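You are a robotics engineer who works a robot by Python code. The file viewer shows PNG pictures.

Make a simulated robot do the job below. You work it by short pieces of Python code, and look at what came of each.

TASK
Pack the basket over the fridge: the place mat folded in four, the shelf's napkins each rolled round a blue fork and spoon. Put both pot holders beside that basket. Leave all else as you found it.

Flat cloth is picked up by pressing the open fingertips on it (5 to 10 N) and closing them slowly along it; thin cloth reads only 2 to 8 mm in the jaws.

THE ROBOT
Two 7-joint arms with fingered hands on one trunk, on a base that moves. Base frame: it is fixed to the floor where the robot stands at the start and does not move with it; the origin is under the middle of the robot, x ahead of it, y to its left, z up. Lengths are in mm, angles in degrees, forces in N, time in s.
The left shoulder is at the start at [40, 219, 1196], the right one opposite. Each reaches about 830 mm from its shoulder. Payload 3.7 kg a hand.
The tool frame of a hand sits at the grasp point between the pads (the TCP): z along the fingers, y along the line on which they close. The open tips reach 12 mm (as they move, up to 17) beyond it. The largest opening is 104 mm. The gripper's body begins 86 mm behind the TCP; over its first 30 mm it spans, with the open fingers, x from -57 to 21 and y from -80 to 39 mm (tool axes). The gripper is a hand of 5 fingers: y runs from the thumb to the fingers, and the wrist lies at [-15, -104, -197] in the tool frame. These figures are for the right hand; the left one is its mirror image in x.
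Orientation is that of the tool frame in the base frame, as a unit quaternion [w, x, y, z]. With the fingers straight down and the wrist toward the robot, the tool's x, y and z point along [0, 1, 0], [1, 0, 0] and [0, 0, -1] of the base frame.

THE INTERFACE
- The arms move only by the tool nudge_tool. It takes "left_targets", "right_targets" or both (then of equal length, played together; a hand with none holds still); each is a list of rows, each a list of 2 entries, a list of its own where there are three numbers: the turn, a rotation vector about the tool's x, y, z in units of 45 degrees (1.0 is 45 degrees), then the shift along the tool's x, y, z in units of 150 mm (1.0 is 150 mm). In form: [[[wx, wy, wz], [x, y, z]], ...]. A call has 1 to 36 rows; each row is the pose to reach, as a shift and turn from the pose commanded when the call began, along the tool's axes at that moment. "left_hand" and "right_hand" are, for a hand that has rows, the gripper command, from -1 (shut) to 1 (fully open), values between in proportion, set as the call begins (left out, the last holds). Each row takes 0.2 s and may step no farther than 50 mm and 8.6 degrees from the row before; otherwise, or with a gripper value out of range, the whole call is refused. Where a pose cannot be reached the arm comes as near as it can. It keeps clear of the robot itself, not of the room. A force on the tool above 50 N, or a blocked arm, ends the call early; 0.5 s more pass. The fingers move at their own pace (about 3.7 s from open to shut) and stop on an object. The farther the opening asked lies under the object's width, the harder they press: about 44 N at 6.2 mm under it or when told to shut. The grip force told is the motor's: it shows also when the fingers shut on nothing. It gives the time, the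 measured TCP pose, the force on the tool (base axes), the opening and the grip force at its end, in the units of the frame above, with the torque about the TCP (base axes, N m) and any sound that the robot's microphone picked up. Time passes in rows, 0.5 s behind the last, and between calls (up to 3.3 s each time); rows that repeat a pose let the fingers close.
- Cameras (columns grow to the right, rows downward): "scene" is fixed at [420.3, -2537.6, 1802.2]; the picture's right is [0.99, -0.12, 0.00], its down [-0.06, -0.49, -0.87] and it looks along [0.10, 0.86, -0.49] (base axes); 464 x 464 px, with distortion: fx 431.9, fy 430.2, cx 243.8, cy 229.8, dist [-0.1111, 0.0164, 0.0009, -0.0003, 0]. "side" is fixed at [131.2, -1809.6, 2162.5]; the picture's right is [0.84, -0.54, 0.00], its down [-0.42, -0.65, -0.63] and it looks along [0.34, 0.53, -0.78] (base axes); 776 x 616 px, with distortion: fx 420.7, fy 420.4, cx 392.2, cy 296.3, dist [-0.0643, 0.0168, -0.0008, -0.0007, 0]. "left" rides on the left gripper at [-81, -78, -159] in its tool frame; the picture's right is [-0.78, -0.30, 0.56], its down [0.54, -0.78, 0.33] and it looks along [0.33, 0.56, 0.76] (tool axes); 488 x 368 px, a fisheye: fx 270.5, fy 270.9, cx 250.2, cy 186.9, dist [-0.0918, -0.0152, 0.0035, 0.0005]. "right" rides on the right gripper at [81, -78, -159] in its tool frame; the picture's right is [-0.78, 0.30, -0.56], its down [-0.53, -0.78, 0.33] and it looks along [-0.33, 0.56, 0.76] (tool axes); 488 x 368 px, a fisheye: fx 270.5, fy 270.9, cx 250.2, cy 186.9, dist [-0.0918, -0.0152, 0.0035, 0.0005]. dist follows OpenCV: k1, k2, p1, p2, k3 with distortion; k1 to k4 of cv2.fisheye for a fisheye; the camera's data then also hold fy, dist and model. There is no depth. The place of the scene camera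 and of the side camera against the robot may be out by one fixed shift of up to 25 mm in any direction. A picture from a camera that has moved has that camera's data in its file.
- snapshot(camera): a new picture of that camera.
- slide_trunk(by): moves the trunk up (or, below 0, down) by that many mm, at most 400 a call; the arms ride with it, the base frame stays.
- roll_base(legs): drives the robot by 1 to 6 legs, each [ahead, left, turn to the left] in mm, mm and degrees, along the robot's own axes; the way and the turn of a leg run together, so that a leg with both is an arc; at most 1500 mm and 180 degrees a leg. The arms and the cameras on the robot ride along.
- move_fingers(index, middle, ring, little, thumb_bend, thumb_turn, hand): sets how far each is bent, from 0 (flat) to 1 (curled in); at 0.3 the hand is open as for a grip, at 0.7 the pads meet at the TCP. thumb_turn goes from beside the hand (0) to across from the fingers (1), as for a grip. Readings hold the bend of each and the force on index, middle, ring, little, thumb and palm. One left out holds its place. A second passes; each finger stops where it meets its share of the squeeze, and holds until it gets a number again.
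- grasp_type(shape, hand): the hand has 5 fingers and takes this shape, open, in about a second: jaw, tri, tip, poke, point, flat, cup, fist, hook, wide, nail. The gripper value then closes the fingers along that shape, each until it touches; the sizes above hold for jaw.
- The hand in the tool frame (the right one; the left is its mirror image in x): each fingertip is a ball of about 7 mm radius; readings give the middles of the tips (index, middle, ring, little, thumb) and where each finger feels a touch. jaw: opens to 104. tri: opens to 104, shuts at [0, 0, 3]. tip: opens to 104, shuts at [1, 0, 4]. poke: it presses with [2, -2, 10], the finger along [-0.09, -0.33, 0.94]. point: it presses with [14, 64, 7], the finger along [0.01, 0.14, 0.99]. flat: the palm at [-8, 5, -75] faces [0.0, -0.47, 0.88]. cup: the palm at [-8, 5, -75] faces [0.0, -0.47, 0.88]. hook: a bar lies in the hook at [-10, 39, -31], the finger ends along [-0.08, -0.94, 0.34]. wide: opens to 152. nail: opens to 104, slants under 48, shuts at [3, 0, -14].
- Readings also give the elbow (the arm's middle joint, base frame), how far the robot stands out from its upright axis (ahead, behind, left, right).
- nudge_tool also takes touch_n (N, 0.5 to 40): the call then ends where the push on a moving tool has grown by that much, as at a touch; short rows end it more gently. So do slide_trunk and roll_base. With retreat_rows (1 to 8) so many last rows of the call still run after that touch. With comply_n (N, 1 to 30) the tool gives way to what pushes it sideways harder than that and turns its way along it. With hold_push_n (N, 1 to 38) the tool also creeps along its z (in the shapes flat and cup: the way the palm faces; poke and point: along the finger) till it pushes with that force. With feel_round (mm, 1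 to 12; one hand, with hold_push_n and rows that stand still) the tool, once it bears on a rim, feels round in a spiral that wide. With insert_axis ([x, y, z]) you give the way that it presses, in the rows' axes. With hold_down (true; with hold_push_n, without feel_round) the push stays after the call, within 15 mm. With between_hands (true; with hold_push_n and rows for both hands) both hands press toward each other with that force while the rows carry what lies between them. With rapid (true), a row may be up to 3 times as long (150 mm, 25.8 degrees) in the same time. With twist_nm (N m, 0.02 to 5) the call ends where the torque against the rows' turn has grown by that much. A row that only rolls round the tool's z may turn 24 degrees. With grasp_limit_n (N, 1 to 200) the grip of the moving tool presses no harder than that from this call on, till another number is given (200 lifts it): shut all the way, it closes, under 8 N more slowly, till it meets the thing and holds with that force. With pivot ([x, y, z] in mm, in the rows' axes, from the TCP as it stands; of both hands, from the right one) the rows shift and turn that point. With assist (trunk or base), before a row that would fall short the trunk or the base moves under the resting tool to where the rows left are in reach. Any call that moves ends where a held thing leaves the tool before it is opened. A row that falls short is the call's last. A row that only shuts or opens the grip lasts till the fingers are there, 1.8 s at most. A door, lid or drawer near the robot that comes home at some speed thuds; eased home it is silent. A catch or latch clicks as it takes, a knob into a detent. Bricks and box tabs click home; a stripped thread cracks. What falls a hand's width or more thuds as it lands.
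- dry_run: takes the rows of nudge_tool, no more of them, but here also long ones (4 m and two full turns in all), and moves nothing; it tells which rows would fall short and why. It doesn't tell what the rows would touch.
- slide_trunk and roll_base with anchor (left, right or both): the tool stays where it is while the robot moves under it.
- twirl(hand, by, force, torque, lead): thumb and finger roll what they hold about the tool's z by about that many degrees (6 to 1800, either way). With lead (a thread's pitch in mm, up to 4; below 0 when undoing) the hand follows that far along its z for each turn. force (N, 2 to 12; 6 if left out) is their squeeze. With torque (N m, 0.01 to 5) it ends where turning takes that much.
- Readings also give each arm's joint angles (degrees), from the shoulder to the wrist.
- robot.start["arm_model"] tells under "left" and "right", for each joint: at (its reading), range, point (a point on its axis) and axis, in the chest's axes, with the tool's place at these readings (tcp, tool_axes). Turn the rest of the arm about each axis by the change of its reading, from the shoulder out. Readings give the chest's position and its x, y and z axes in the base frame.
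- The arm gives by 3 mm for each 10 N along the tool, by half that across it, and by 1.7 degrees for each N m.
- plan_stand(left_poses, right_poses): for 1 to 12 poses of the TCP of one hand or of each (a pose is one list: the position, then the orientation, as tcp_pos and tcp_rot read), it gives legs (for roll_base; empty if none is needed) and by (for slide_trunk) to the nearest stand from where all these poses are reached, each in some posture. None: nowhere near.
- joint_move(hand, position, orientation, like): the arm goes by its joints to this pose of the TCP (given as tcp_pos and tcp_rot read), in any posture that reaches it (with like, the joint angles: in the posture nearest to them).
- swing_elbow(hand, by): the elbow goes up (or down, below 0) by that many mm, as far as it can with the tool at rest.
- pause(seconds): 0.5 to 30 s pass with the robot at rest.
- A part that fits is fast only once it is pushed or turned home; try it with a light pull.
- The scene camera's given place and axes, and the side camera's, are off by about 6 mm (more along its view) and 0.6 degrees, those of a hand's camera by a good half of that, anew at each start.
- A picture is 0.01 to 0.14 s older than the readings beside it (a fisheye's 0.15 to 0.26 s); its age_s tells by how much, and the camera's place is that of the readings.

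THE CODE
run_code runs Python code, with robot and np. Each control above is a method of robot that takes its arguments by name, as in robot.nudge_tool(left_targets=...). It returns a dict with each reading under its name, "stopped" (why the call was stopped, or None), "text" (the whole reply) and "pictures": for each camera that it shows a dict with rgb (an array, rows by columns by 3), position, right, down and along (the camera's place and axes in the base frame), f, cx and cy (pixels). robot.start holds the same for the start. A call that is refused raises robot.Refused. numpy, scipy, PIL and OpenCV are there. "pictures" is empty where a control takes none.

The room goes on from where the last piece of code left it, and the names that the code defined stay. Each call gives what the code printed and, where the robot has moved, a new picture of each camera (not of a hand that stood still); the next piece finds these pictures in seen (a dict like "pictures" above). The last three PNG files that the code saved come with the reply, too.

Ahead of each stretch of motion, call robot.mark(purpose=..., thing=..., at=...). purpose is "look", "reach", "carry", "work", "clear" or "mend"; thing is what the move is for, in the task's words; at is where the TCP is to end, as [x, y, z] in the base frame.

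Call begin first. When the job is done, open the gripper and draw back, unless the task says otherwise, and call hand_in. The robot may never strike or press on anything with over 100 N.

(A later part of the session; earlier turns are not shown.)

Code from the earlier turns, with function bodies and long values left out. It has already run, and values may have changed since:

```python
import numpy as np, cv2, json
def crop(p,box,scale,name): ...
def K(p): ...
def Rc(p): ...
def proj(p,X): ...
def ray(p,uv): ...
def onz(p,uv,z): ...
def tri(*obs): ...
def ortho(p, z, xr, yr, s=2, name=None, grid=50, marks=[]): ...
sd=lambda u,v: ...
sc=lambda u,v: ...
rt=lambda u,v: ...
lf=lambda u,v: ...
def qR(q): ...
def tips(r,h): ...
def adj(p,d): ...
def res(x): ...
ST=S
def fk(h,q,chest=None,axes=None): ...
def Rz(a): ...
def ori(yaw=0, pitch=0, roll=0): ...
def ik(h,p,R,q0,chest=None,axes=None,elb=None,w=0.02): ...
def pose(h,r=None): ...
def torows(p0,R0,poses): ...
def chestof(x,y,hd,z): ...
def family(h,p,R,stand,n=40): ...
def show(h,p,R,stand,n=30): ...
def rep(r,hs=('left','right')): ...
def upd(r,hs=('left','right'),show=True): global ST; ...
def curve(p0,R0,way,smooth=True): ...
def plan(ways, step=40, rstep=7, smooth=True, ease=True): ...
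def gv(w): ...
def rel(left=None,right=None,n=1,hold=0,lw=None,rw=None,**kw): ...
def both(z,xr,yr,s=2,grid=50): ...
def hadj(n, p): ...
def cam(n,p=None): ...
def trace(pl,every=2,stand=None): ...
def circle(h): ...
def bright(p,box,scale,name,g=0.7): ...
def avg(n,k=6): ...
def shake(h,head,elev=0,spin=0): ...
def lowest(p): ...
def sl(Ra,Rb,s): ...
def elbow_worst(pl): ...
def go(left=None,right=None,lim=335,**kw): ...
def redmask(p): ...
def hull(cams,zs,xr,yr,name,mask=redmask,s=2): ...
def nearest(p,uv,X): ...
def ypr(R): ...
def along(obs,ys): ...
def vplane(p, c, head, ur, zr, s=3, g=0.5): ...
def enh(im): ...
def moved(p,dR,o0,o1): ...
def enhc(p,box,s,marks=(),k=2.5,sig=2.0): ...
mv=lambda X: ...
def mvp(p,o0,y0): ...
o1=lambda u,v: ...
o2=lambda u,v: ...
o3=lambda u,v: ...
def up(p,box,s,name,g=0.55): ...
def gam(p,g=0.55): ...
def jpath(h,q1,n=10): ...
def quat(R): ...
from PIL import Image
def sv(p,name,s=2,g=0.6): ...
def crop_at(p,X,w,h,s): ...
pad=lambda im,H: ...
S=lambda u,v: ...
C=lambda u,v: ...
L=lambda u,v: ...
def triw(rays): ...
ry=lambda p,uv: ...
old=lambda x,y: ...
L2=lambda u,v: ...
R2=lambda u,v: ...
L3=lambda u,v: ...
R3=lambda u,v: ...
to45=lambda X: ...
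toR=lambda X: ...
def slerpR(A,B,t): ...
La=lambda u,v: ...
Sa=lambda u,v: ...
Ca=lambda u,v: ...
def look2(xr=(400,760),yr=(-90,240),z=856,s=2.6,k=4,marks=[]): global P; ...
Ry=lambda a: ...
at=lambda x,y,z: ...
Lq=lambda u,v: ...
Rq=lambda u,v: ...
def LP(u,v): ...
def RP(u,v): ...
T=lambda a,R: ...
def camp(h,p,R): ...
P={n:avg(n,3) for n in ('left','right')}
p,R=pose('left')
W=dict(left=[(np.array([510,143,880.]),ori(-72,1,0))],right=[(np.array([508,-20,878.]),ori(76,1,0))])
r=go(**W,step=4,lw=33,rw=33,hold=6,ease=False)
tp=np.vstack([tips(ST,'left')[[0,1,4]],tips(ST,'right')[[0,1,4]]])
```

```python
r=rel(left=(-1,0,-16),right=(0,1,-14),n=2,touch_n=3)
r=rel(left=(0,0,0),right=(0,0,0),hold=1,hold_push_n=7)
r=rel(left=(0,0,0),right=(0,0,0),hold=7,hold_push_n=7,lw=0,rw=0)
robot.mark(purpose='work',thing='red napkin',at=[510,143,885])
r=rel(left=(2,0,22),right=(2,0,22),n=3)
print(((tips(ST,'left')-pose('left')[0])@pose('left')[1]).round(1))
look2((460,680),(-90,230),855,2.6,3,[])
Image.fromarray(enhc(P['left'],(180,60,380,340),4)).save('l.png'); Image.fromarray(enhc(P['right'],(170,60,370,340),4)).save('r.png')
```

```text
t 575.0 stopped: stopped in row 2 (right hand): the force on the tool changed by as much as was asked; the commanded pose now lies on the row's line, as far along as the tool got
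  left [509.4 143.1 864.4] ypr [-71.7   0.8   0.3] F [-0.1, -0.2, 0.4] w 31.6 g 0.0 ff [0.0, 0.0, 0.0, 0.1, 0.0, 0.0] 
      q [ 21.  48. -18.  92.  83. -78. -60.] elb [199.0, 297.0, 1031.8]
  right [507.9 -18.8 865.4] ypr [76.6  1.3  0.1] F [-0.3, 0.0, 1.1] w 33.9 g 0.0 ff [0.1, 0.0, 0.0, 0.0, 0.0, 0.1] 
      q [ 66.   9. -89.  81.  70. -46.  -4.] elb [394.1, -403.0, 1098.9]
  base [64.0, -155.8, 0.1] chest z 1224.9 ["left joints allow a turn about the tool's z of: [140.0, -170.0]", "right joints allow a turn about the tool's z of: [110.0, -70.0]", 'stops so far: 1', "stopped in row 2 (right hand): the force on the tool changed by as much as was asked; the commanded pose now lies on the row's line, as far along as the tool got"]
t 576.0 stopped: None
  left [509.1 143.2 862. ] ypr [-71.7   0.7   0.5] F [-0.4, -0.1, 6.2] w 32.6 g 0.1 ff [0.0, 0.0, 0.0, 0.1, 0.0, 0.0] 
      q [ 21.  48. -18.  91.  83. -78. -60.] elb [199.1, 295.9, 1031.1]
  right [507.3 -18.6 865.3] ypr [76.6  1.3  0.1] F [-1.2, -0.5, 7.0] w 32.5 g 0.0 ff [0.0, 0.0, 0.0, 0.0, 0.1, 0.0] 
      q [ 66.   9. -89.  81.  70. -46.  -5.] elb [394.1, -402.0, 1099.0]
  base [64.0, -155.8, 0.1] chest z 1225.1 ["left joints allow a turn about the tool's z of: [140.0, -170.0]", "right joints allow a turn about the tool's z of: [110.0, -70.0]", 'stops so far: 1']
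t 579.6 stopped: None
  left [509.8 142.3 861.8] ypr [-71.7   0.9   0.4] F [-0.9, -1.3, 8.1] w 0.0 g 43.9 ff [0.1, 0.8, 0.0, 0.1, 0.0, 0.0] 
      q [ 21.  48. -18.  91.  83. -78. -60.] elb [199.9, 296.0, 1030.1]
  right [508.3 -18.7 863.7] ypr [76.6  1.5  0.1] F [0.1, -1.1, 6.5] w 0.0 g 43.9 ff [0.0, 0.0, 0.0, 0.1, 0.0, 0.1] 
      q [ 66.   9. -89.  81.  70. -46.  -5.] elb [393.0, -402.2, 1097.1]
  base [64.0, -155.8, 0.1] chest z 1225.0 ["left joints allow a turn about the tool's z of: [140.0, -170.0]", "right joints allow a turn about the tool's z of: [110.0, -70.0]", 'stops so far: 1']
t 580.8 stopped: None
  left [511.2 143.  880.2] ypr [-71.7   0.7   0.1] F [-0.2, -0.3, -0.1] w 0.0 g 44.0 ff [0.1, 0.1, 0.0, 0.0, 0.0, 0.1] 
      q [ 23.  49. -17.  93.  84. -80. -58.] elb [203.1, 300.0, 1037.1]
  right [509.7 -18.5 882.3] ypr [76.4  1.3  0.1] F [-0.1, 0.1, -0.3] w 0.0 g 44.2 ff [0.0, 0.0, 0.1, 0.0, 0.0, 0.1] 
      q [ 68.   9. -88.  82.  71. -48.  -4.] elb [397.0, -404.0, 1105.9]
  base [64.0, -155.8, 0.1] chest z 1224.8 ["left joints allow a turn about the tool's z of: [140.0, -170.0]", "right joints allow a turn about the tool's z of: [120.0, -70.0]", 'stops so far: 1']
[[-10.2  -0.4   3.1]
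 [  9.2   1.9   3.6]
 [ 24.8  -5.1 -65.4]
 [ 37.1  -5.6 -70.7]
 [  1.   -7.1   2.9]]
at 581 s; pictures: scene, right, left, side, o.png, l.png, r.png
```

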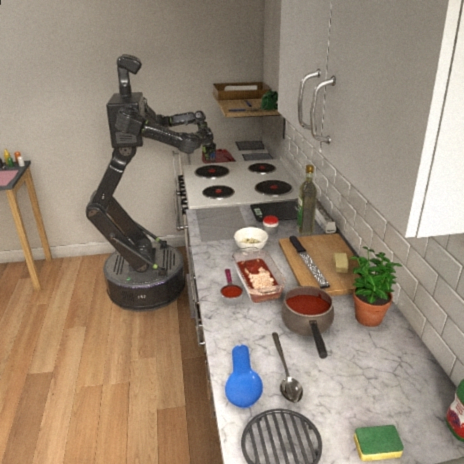

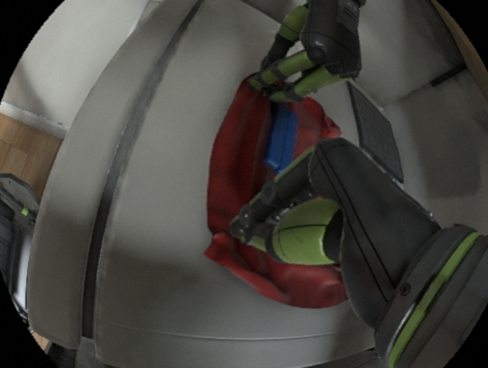

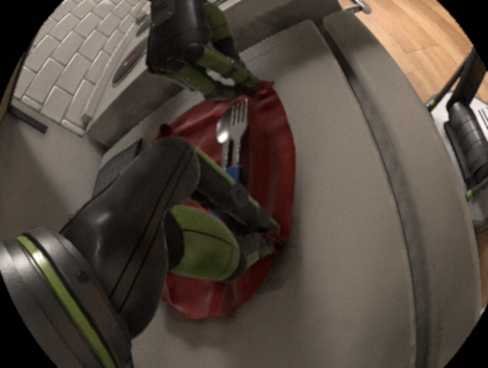

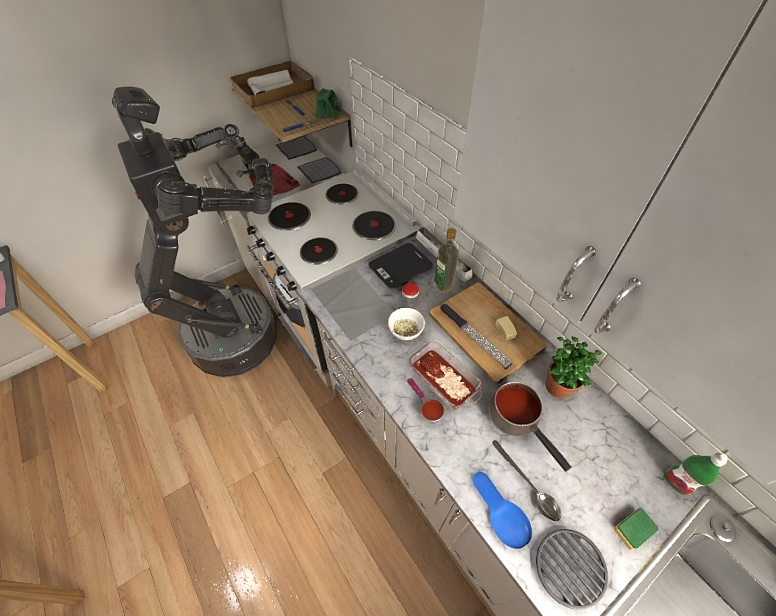

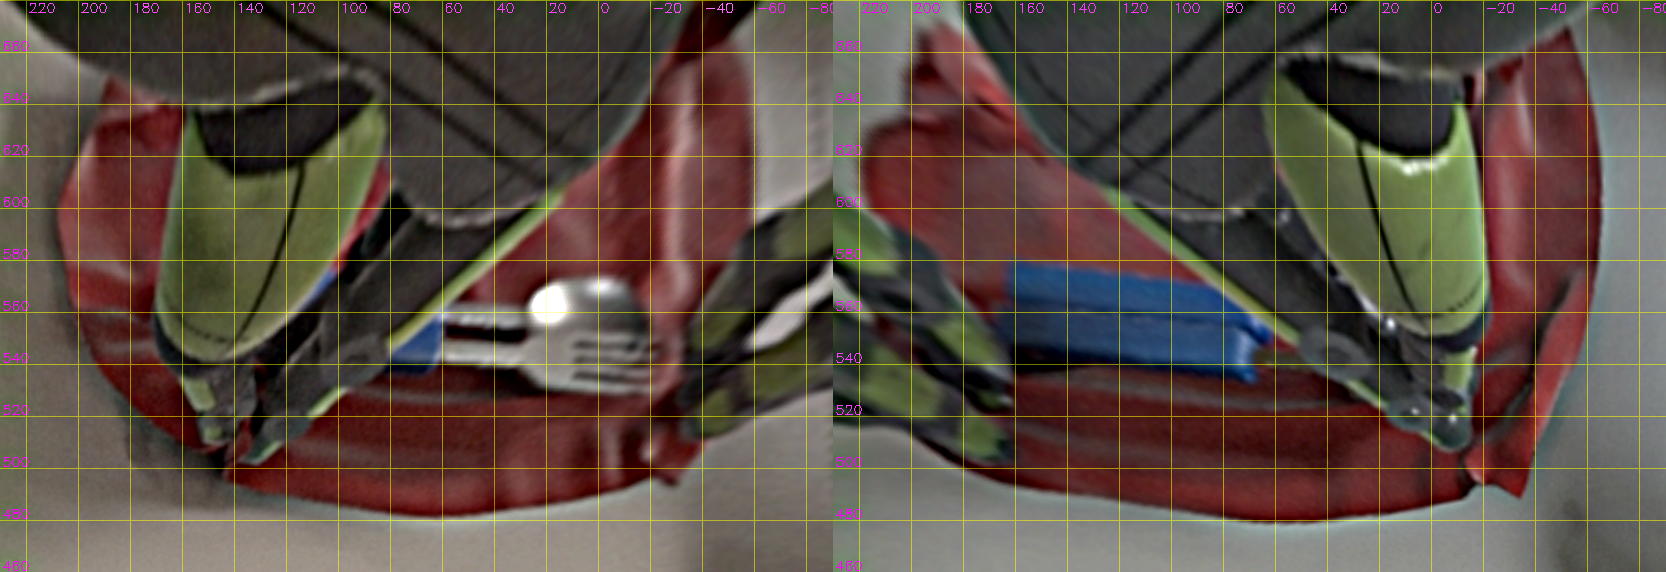

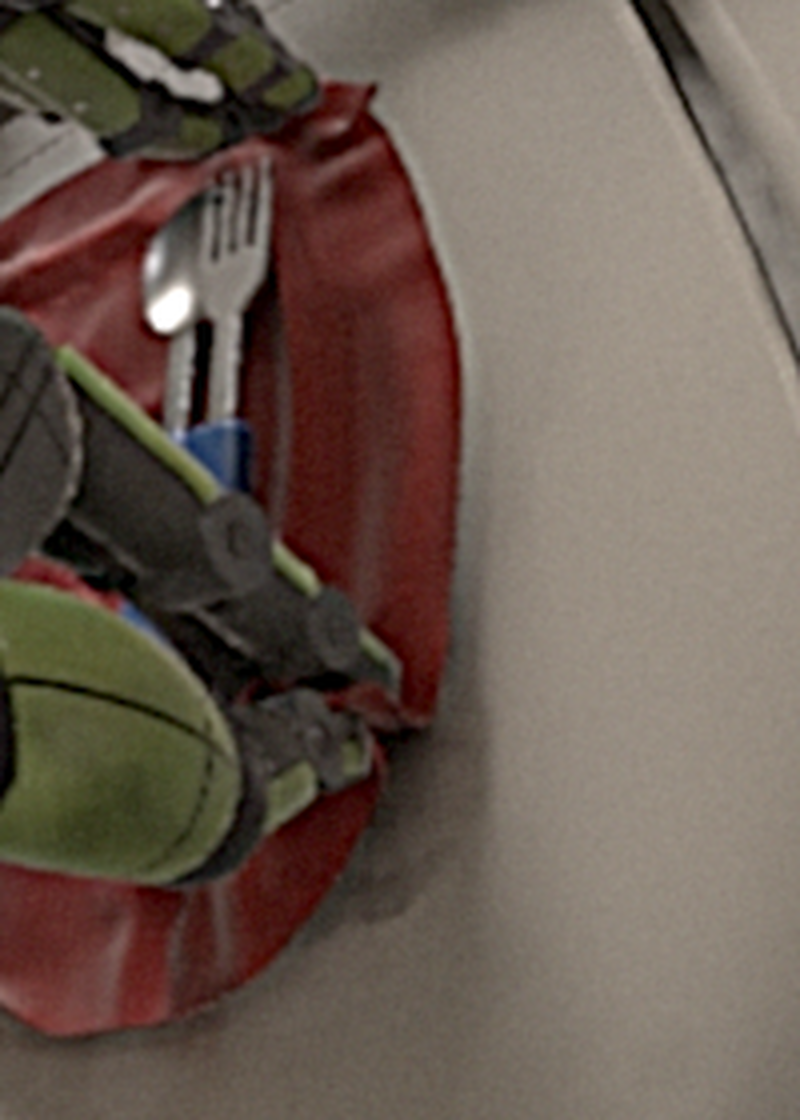

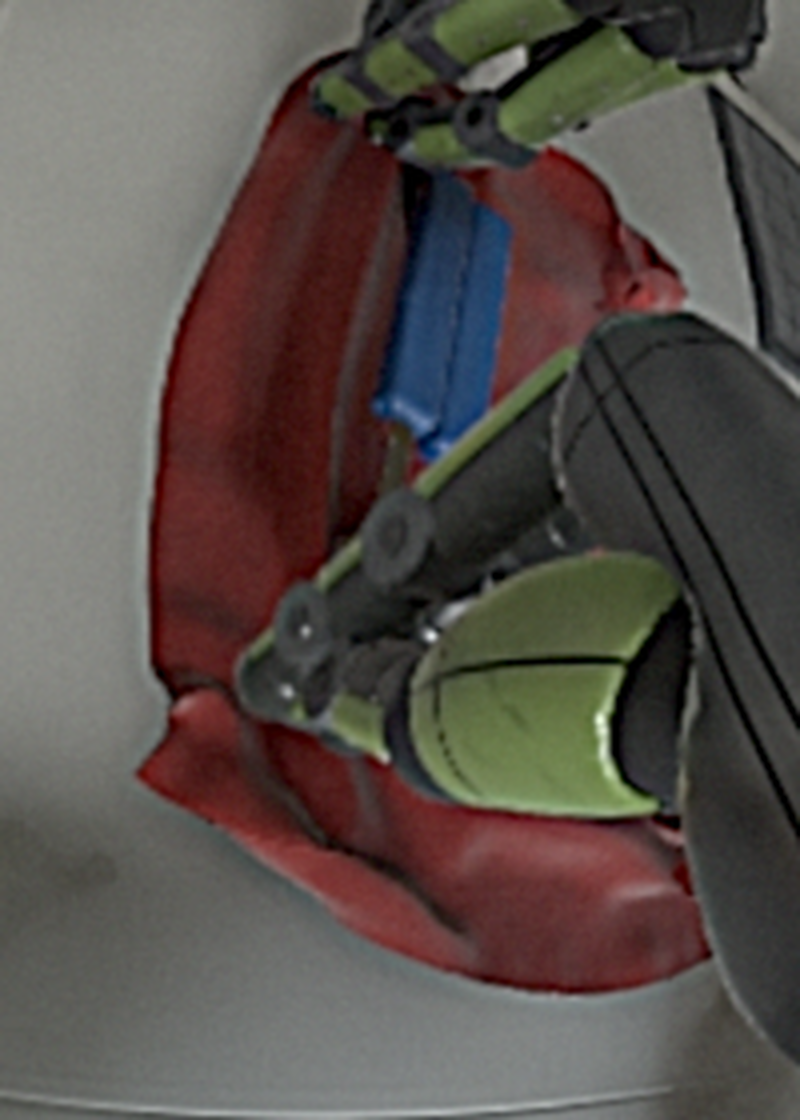

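```python
robot.mark(purpose='work',thing='red napkin',at=[565,146,890])
pl,Rl=pose('left'); pr,Rr=pose('right')
W=dict(left=[(np.array([535,145,896.]),T(-4,Rl)),(np.array([565,146,892.]),T(-8,Rl))],right=[(np.array([532,-19,897.]),T(-4,Rr)),(np.array([562,-19,893.]),T(-8,Rr))])
r=go(**W,step=10)
look2((480,720),(-90,230),860,2.6,3,[])
Image.fromarray(enhc(P['left'],(200,40,420,340),4)).save('l.png'); Image.fromarray(enhc(P['right'],(120,40,340,340),4)).save('r.png')
```

```text
t 583.3 stopped: None
  left [565.4 146.  891.7] ypr [-71.9  -1.8  -7.6] F [-0.4, -0.2, 0.4] w 0.0 g 44.1 ff [0.0, 0.0, 0.0, 0.1, 0.0, 0.0] 
      q [ 41.  41. -25.  71.  82. -90. -60.] elb [279.0, 264.0, 1052.0]
  right [562.3 -19.2 893.1] ypr [76.4 -0.8  7.8] F [0.4, 0.2, 0.1] w 0.8 g 3.4 ff [0.0, 0.1, 0.0, 0.0, 0.0, 0.0] 
      q [ 69.   2. -80.  60.  88. -56. -24.] elb [401.0, -365.1, 1114.1]
  base [64.0, -155.8, 0.1] chest z 1224.9 ["left joints allow a turn about the tool's z of: [60.0, -130.0]", "right joints allow a turn about the tool's z of: [110.0, -30.0]", 'stops so far: 1']
at 583 s; pictures: scene, right, left, side, o.png, l.png, r.png
```

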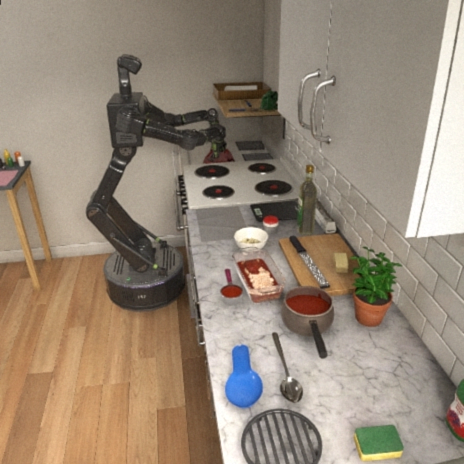

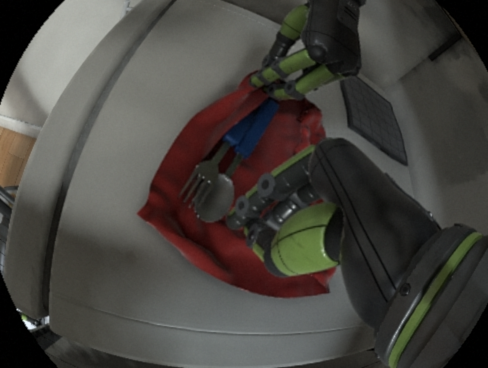

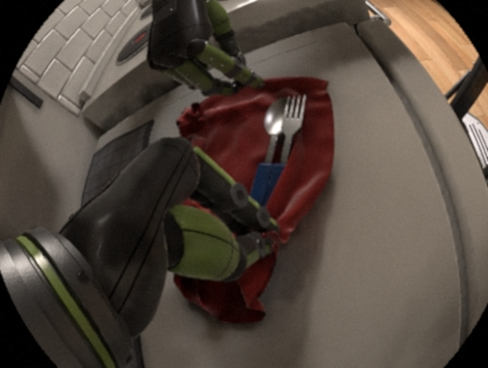

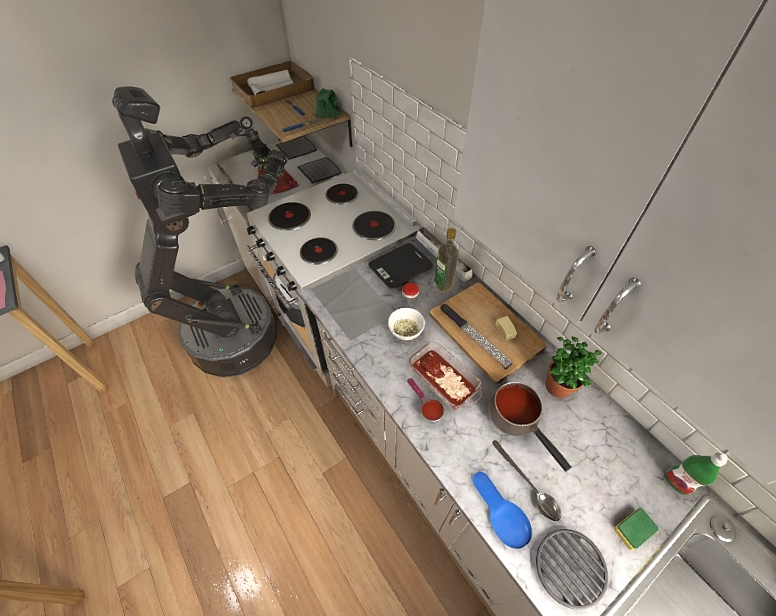

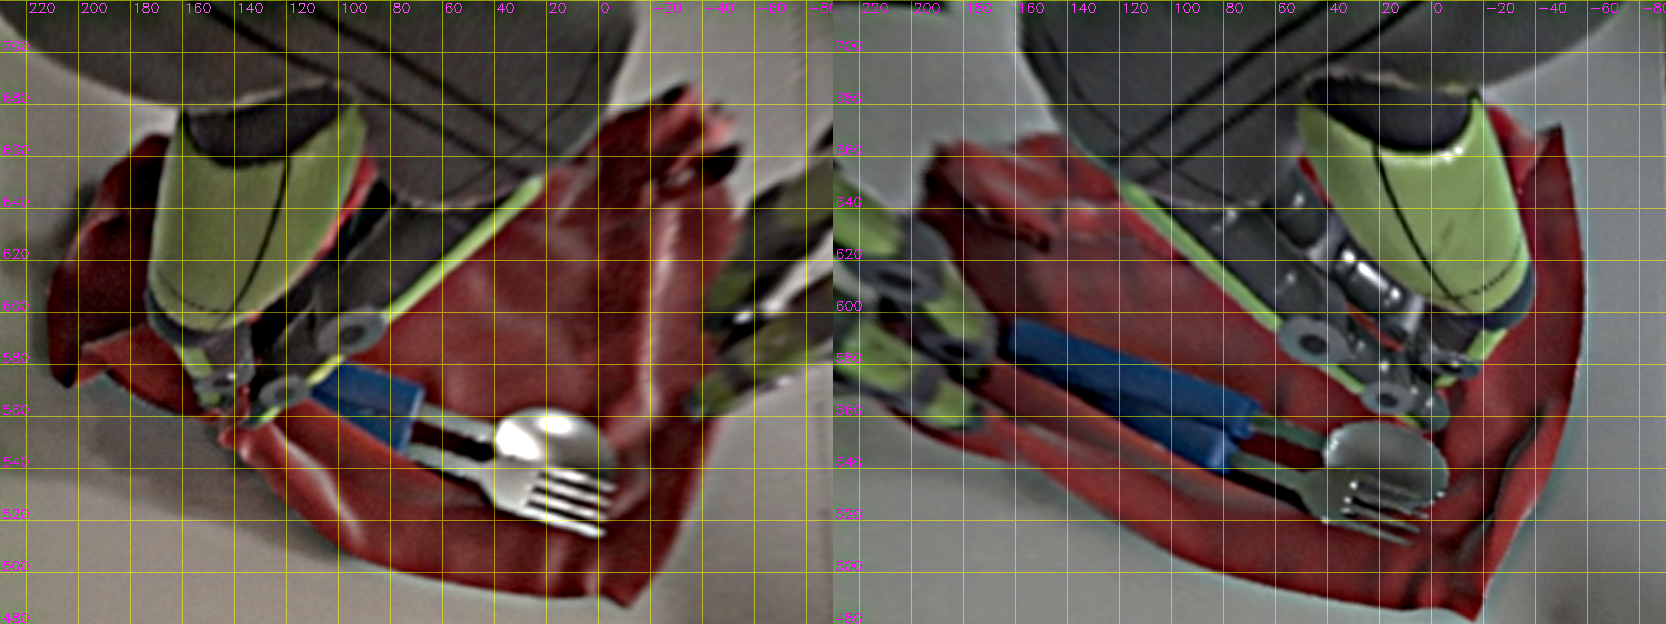

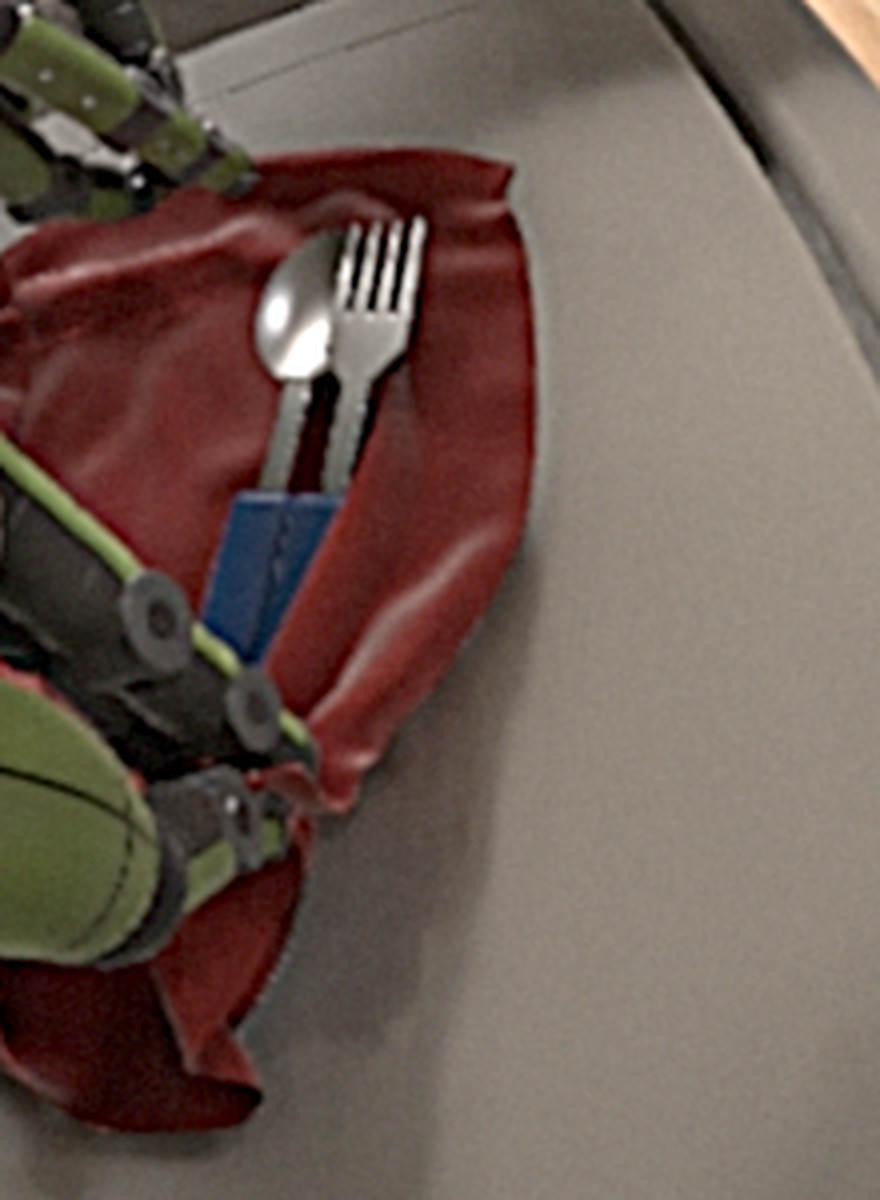

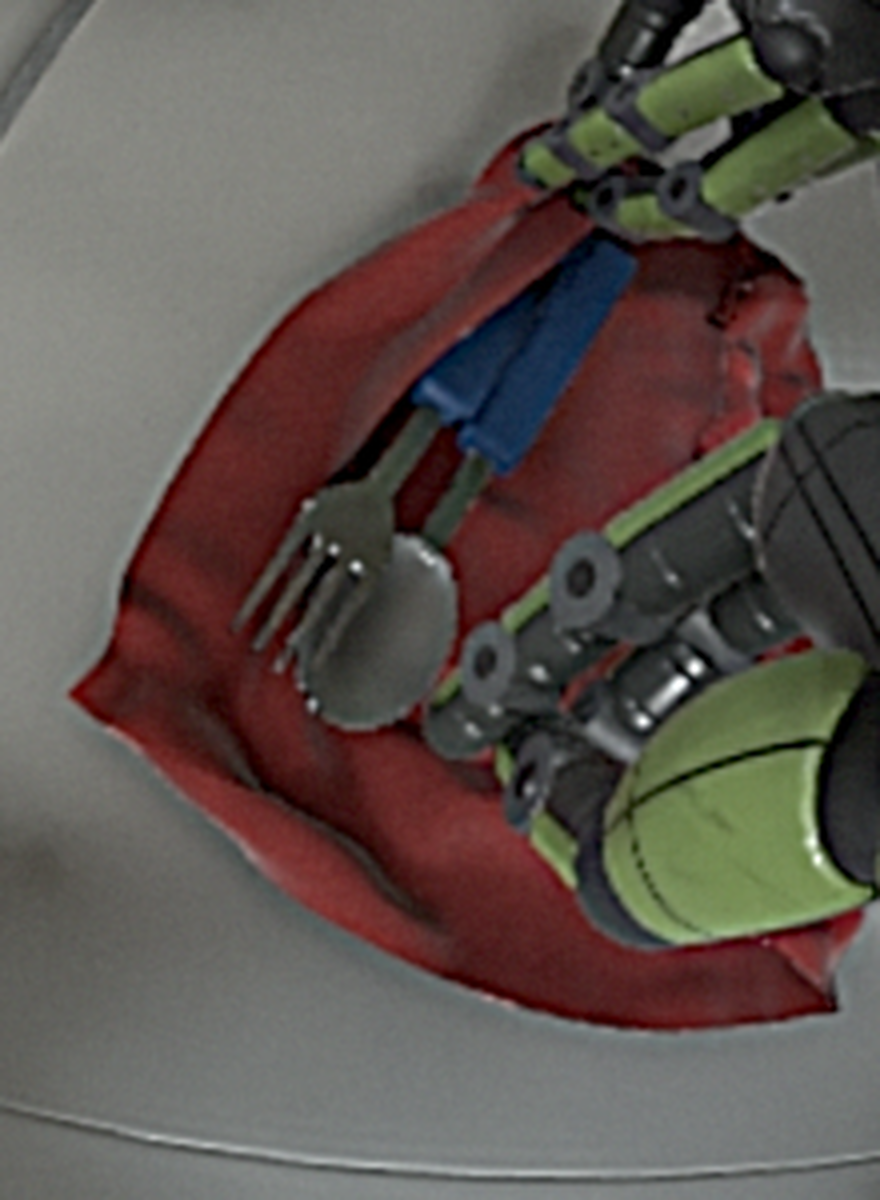

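```python
robot.mark(purpose='mend',thing='red napkin',at=[492,148,866])
pl,Rl2=pose('left'); pr,Rr2=pose('right')
W=dict(left=[(np.array([528,147,884.]),T(-2,Rl)),(np.array([492,148,866.]),Rl)],right=[(np.array([572,-50,915.]),ori(70,1,3)),(np.array([590,-92,928.]),ori(66,3,0))])
r=go(**W,step=16)
look2((460,720),(-90,230),857,2.6,3,[])
```

```text
t 585.6 stopped: None
  left [491.6 147.8 866.1] ypr [-71.7   0.6   0.2] F [-0.3, -0.5, 0.5] w 0.0 g 44.1 ff [0.0, 0.0, 0.1, 0.1, 0.1, 0.0] 
      q [ 17.  51. -16.  95.  85. -77. -59.] elb [182.1, 307.0, 1036.1]
  right [589.6 -92.8 927.9] ypr [65.9  2.9  0. ] F [-0.1, 0.0, -0.1] w 0.0 g 3.5 ff [0.0, 0.0, 0.1, 0.0, 0.1, 0.2] 
      q [ 72.  18. -82.  80.  76. -49.  -6.] elb [396.9, -453.0, 1133.0]
  base [64.0, -155.8, 0.1] chest z 1224.8 ["left joints allow a turn about the tool's z of: [140.0, -170.0]", "right joints allow a turn about the tool's z of: [150.0, -60.0]", 'stops so far: 1']
at 586 s; pictures: scene, right, left, side, o.png
```

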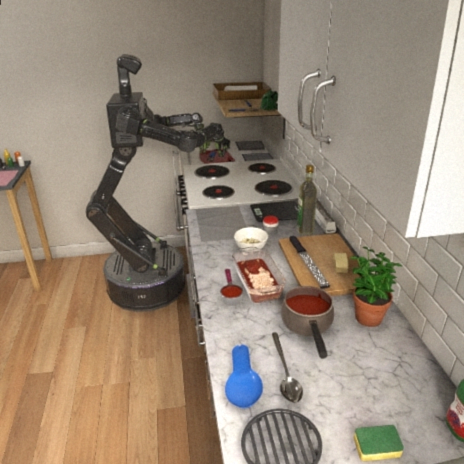

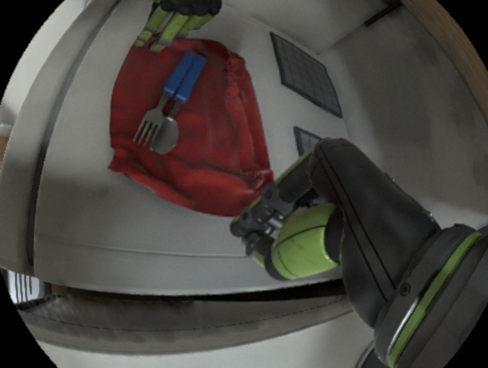

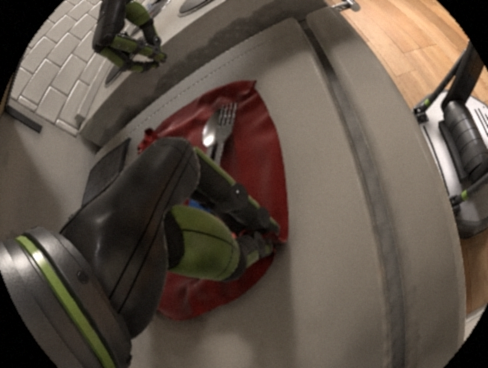

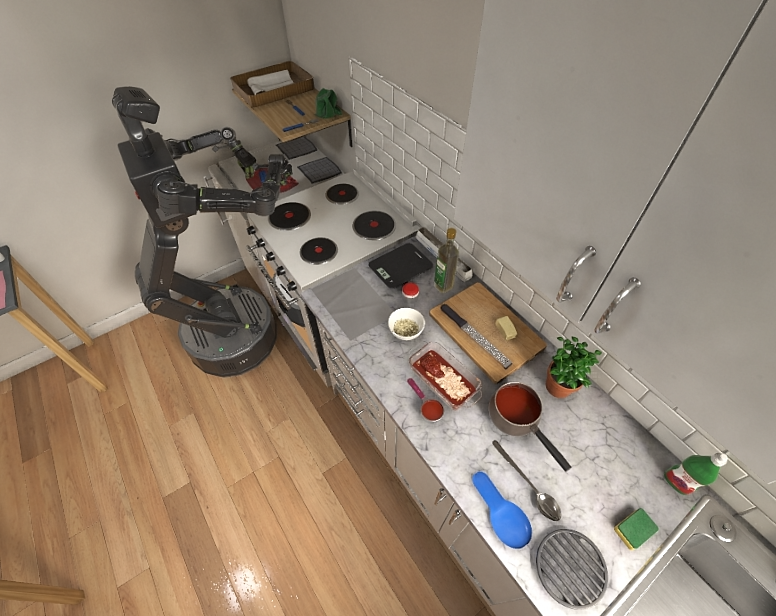

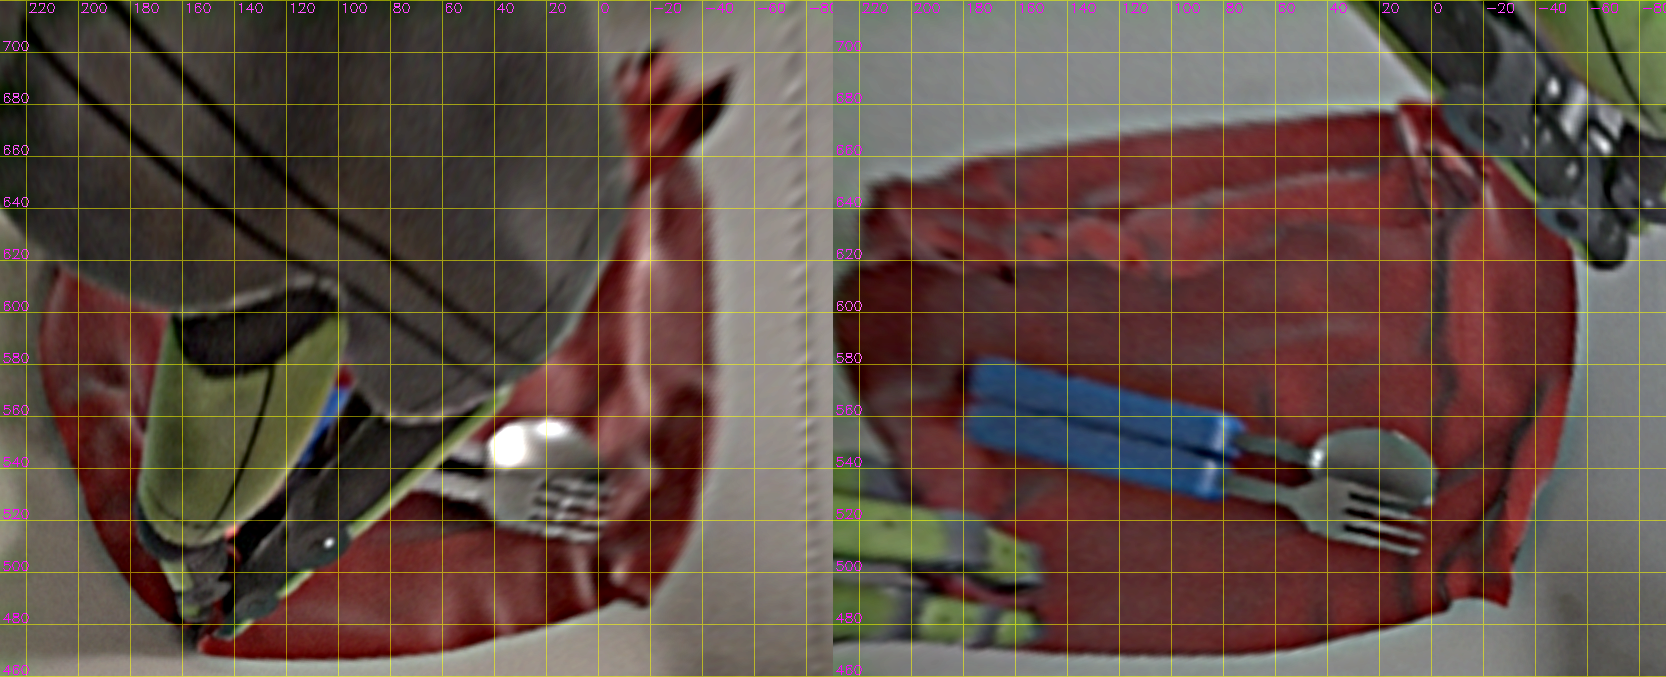

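```python
robot.mark(purpose='clear',thing='red napkin',at=[540,160,920])
pl,Rl2=pose('left')
r=rel(left=(0,0,1),n=1,hold=2,lw=22)
r=go(left=[(pl+[2,0,28],Rl2),(np.array([560,165,925.]),ori(-62,4,0))],step=25,lw=60)
r=upd(robot.grasp_type(shape='jaw',hand='left'),('left',),show=False)
r=upd(robot.grasp_type(shape='jaw',hand='right'),('left','right'))
look2((460,720),(-90,240),857,2.6,5,[])
Image.fromarray(enhc(P['left'],(120,40,440,340),3)).save('l.png'); Image.fromarray(enhc(P['right'],(90,20,310,240),4)).save('r.png')
```

```text
t 586.9 stopped: None
  left [491.6 147.8 867.1] ypr [-71.8   0.7   0. ] F [-0.1, -0.2, 0.3] w 23.2 g 0.1 ff [0.1, 0.0, 0.1, 0.0, 0.1, 0.0] 
      q [ 17.  51. -16.  95.  85. -78. -59.] elb [182.9, 306.9, 1035.9]
  base [64.0, -155.8, 0.1] chest z 1224.8 ["left joints allow a turn about the tool's z of: [140.0, -170.0]", 'stops so far: 1']
t 588.5 stopped: None
  left [559.9 165.2 925.2] ypr [-62.    3.8   0. ] F [-0.2, 0.0, 0.3] w 59.1 g 0.0 ff [0.1, 0.0, 0.1, 0.0, 0.0, 0.1] 
      q [ 31.  48. -16.  86.  84. -80. -52.] elb [230.0, 296.9, 1050.0]
  base [64.0, -155.8, 0.1] chest z 1225.2 ["left joints allow a turn about the tool's z of: [130.0, -130.0]", 'stops so far: 1']
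t 590.3 stopped: None
  left [559.6 165.2 925.4] ypr [-62.    3.8   0.1] F [-0.1, 0.0, 0.3] w 104.0 g 0.2 ff [0.0, 0.1, 0.0, 0.0, 0.1, 0.0] 
      q [ 30.  48. -16.  86.  84. -80. -52.] elb [230.0, 296.9, 1050.0]
  right [589.9 -92.6 927.5] ypr [65.9  2.9  0. ] F [-0.1, 0.2, -0.2] w 94.6 g 0.1 ff [0.0, 0.0, 0.1, 0.1, 0.0, 0.0] 
      q [ 72.  18. -82.  80.  76. -49.  -6.] elb [396.9, -453.0, 1133.0]
  base [64.0, -155.8, 0.1] chest z 1225.2 ['stops so far: 1']
at 591 s; pictures: scene, right, left, side, o.png, l.png, r.png
```

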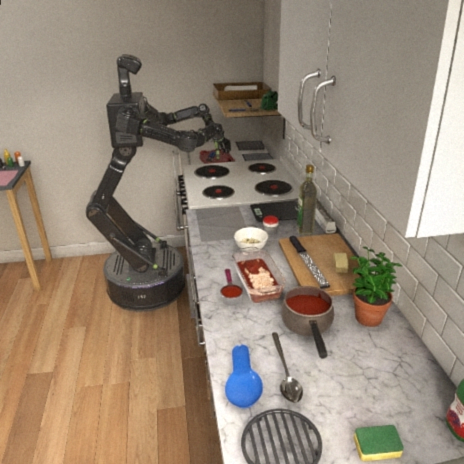

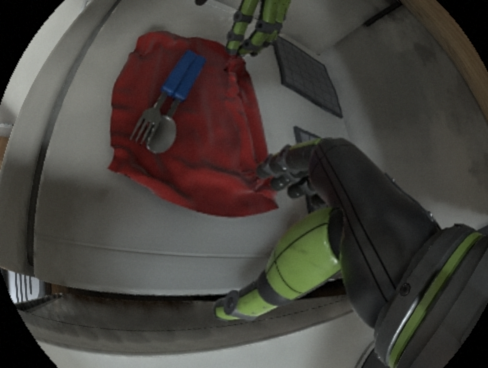

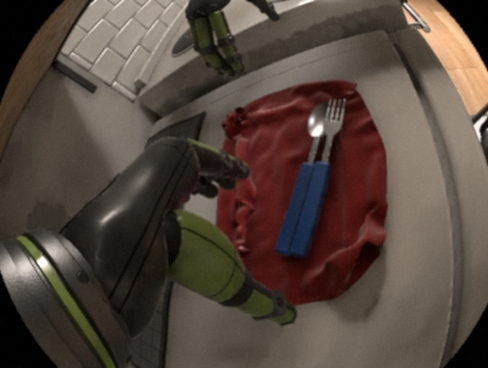

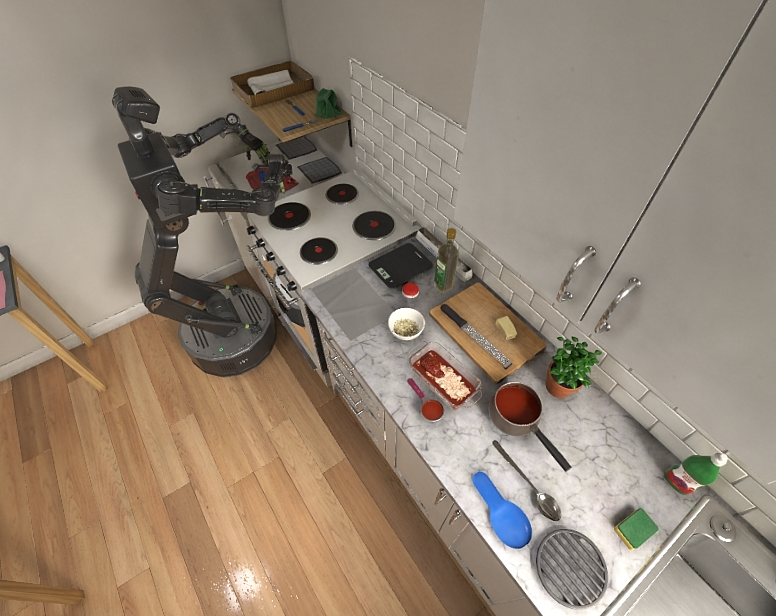

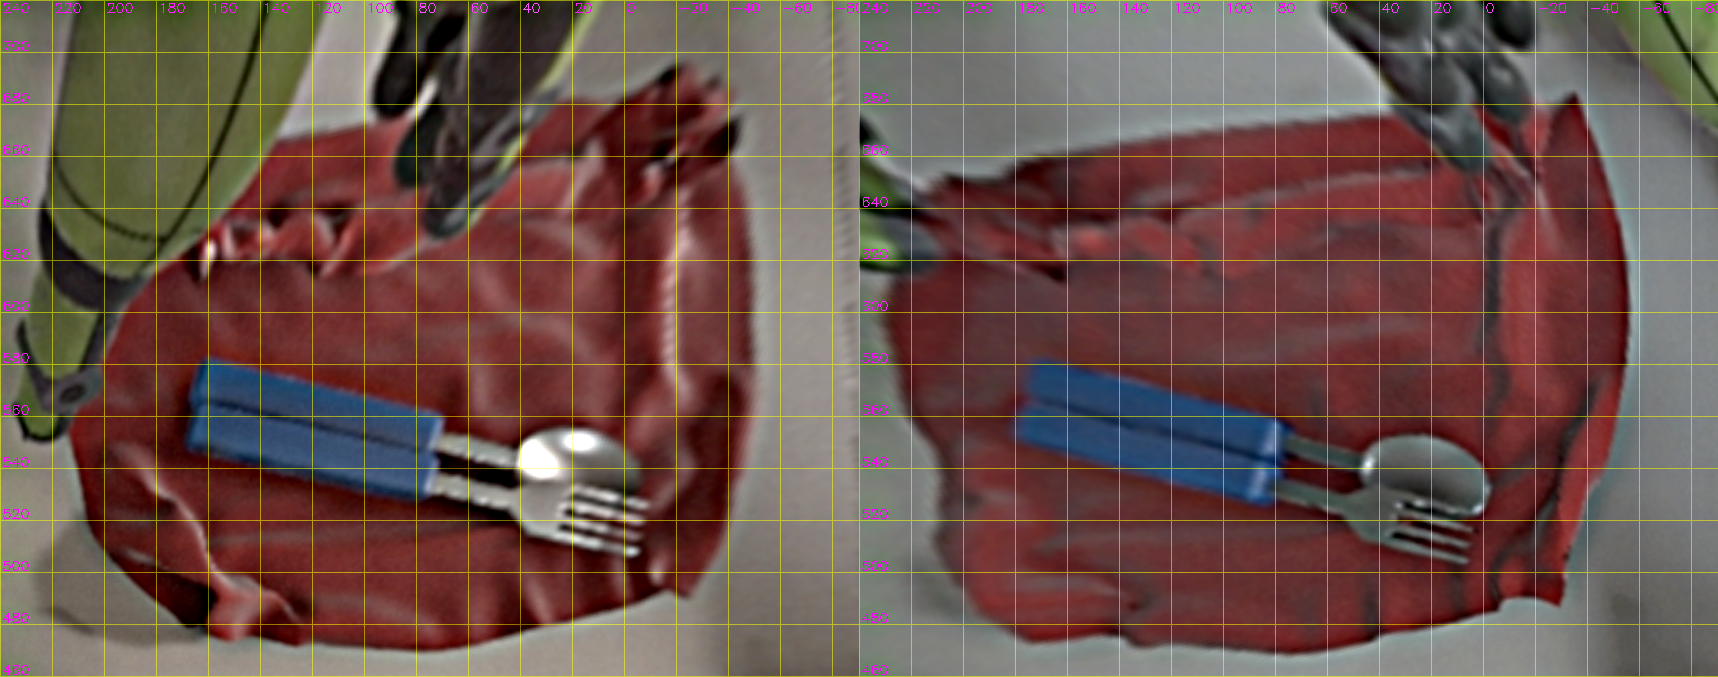

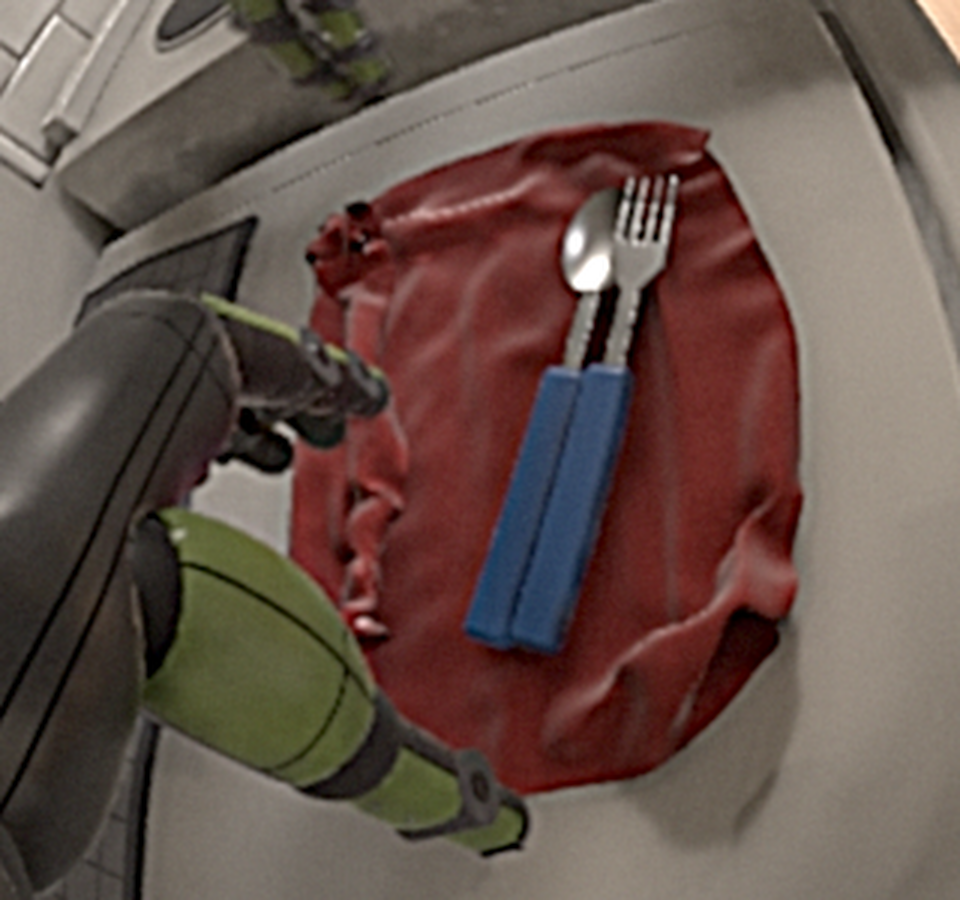

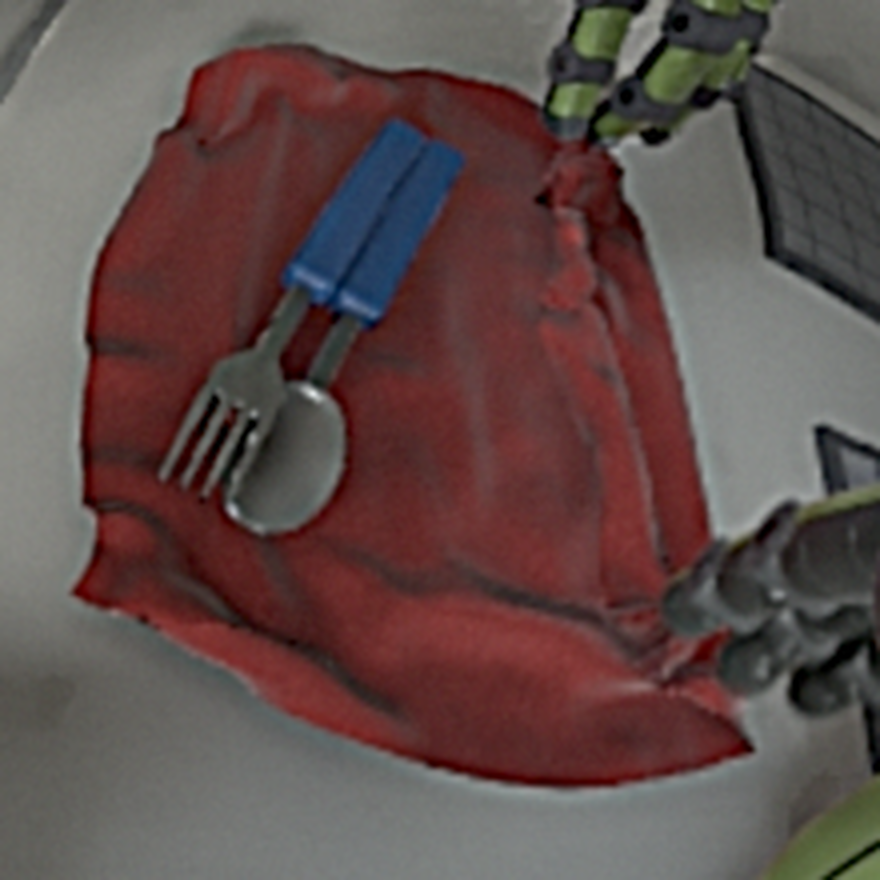

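```python
P={n:avg(n,10) for n in ('left','right')}
a=enhc(P['left'],(210,95,280,265),7); b=enhc(P['right'],(210,45,290,215),7)
Image.fromarray(np.hstack([a,b])).save('l.png')
ims=[]
for z in (855,865,875):
    ims.append(np.vstack([enh(ortho(gam(P[n],0.7),z,(600,710),(-70,230),4,grid=20)) for n in ('left','right')]))
Image.fromarray(ims[1]).save('o.png')
```

```text
at 591 s; pictures: l.png, o.png
```

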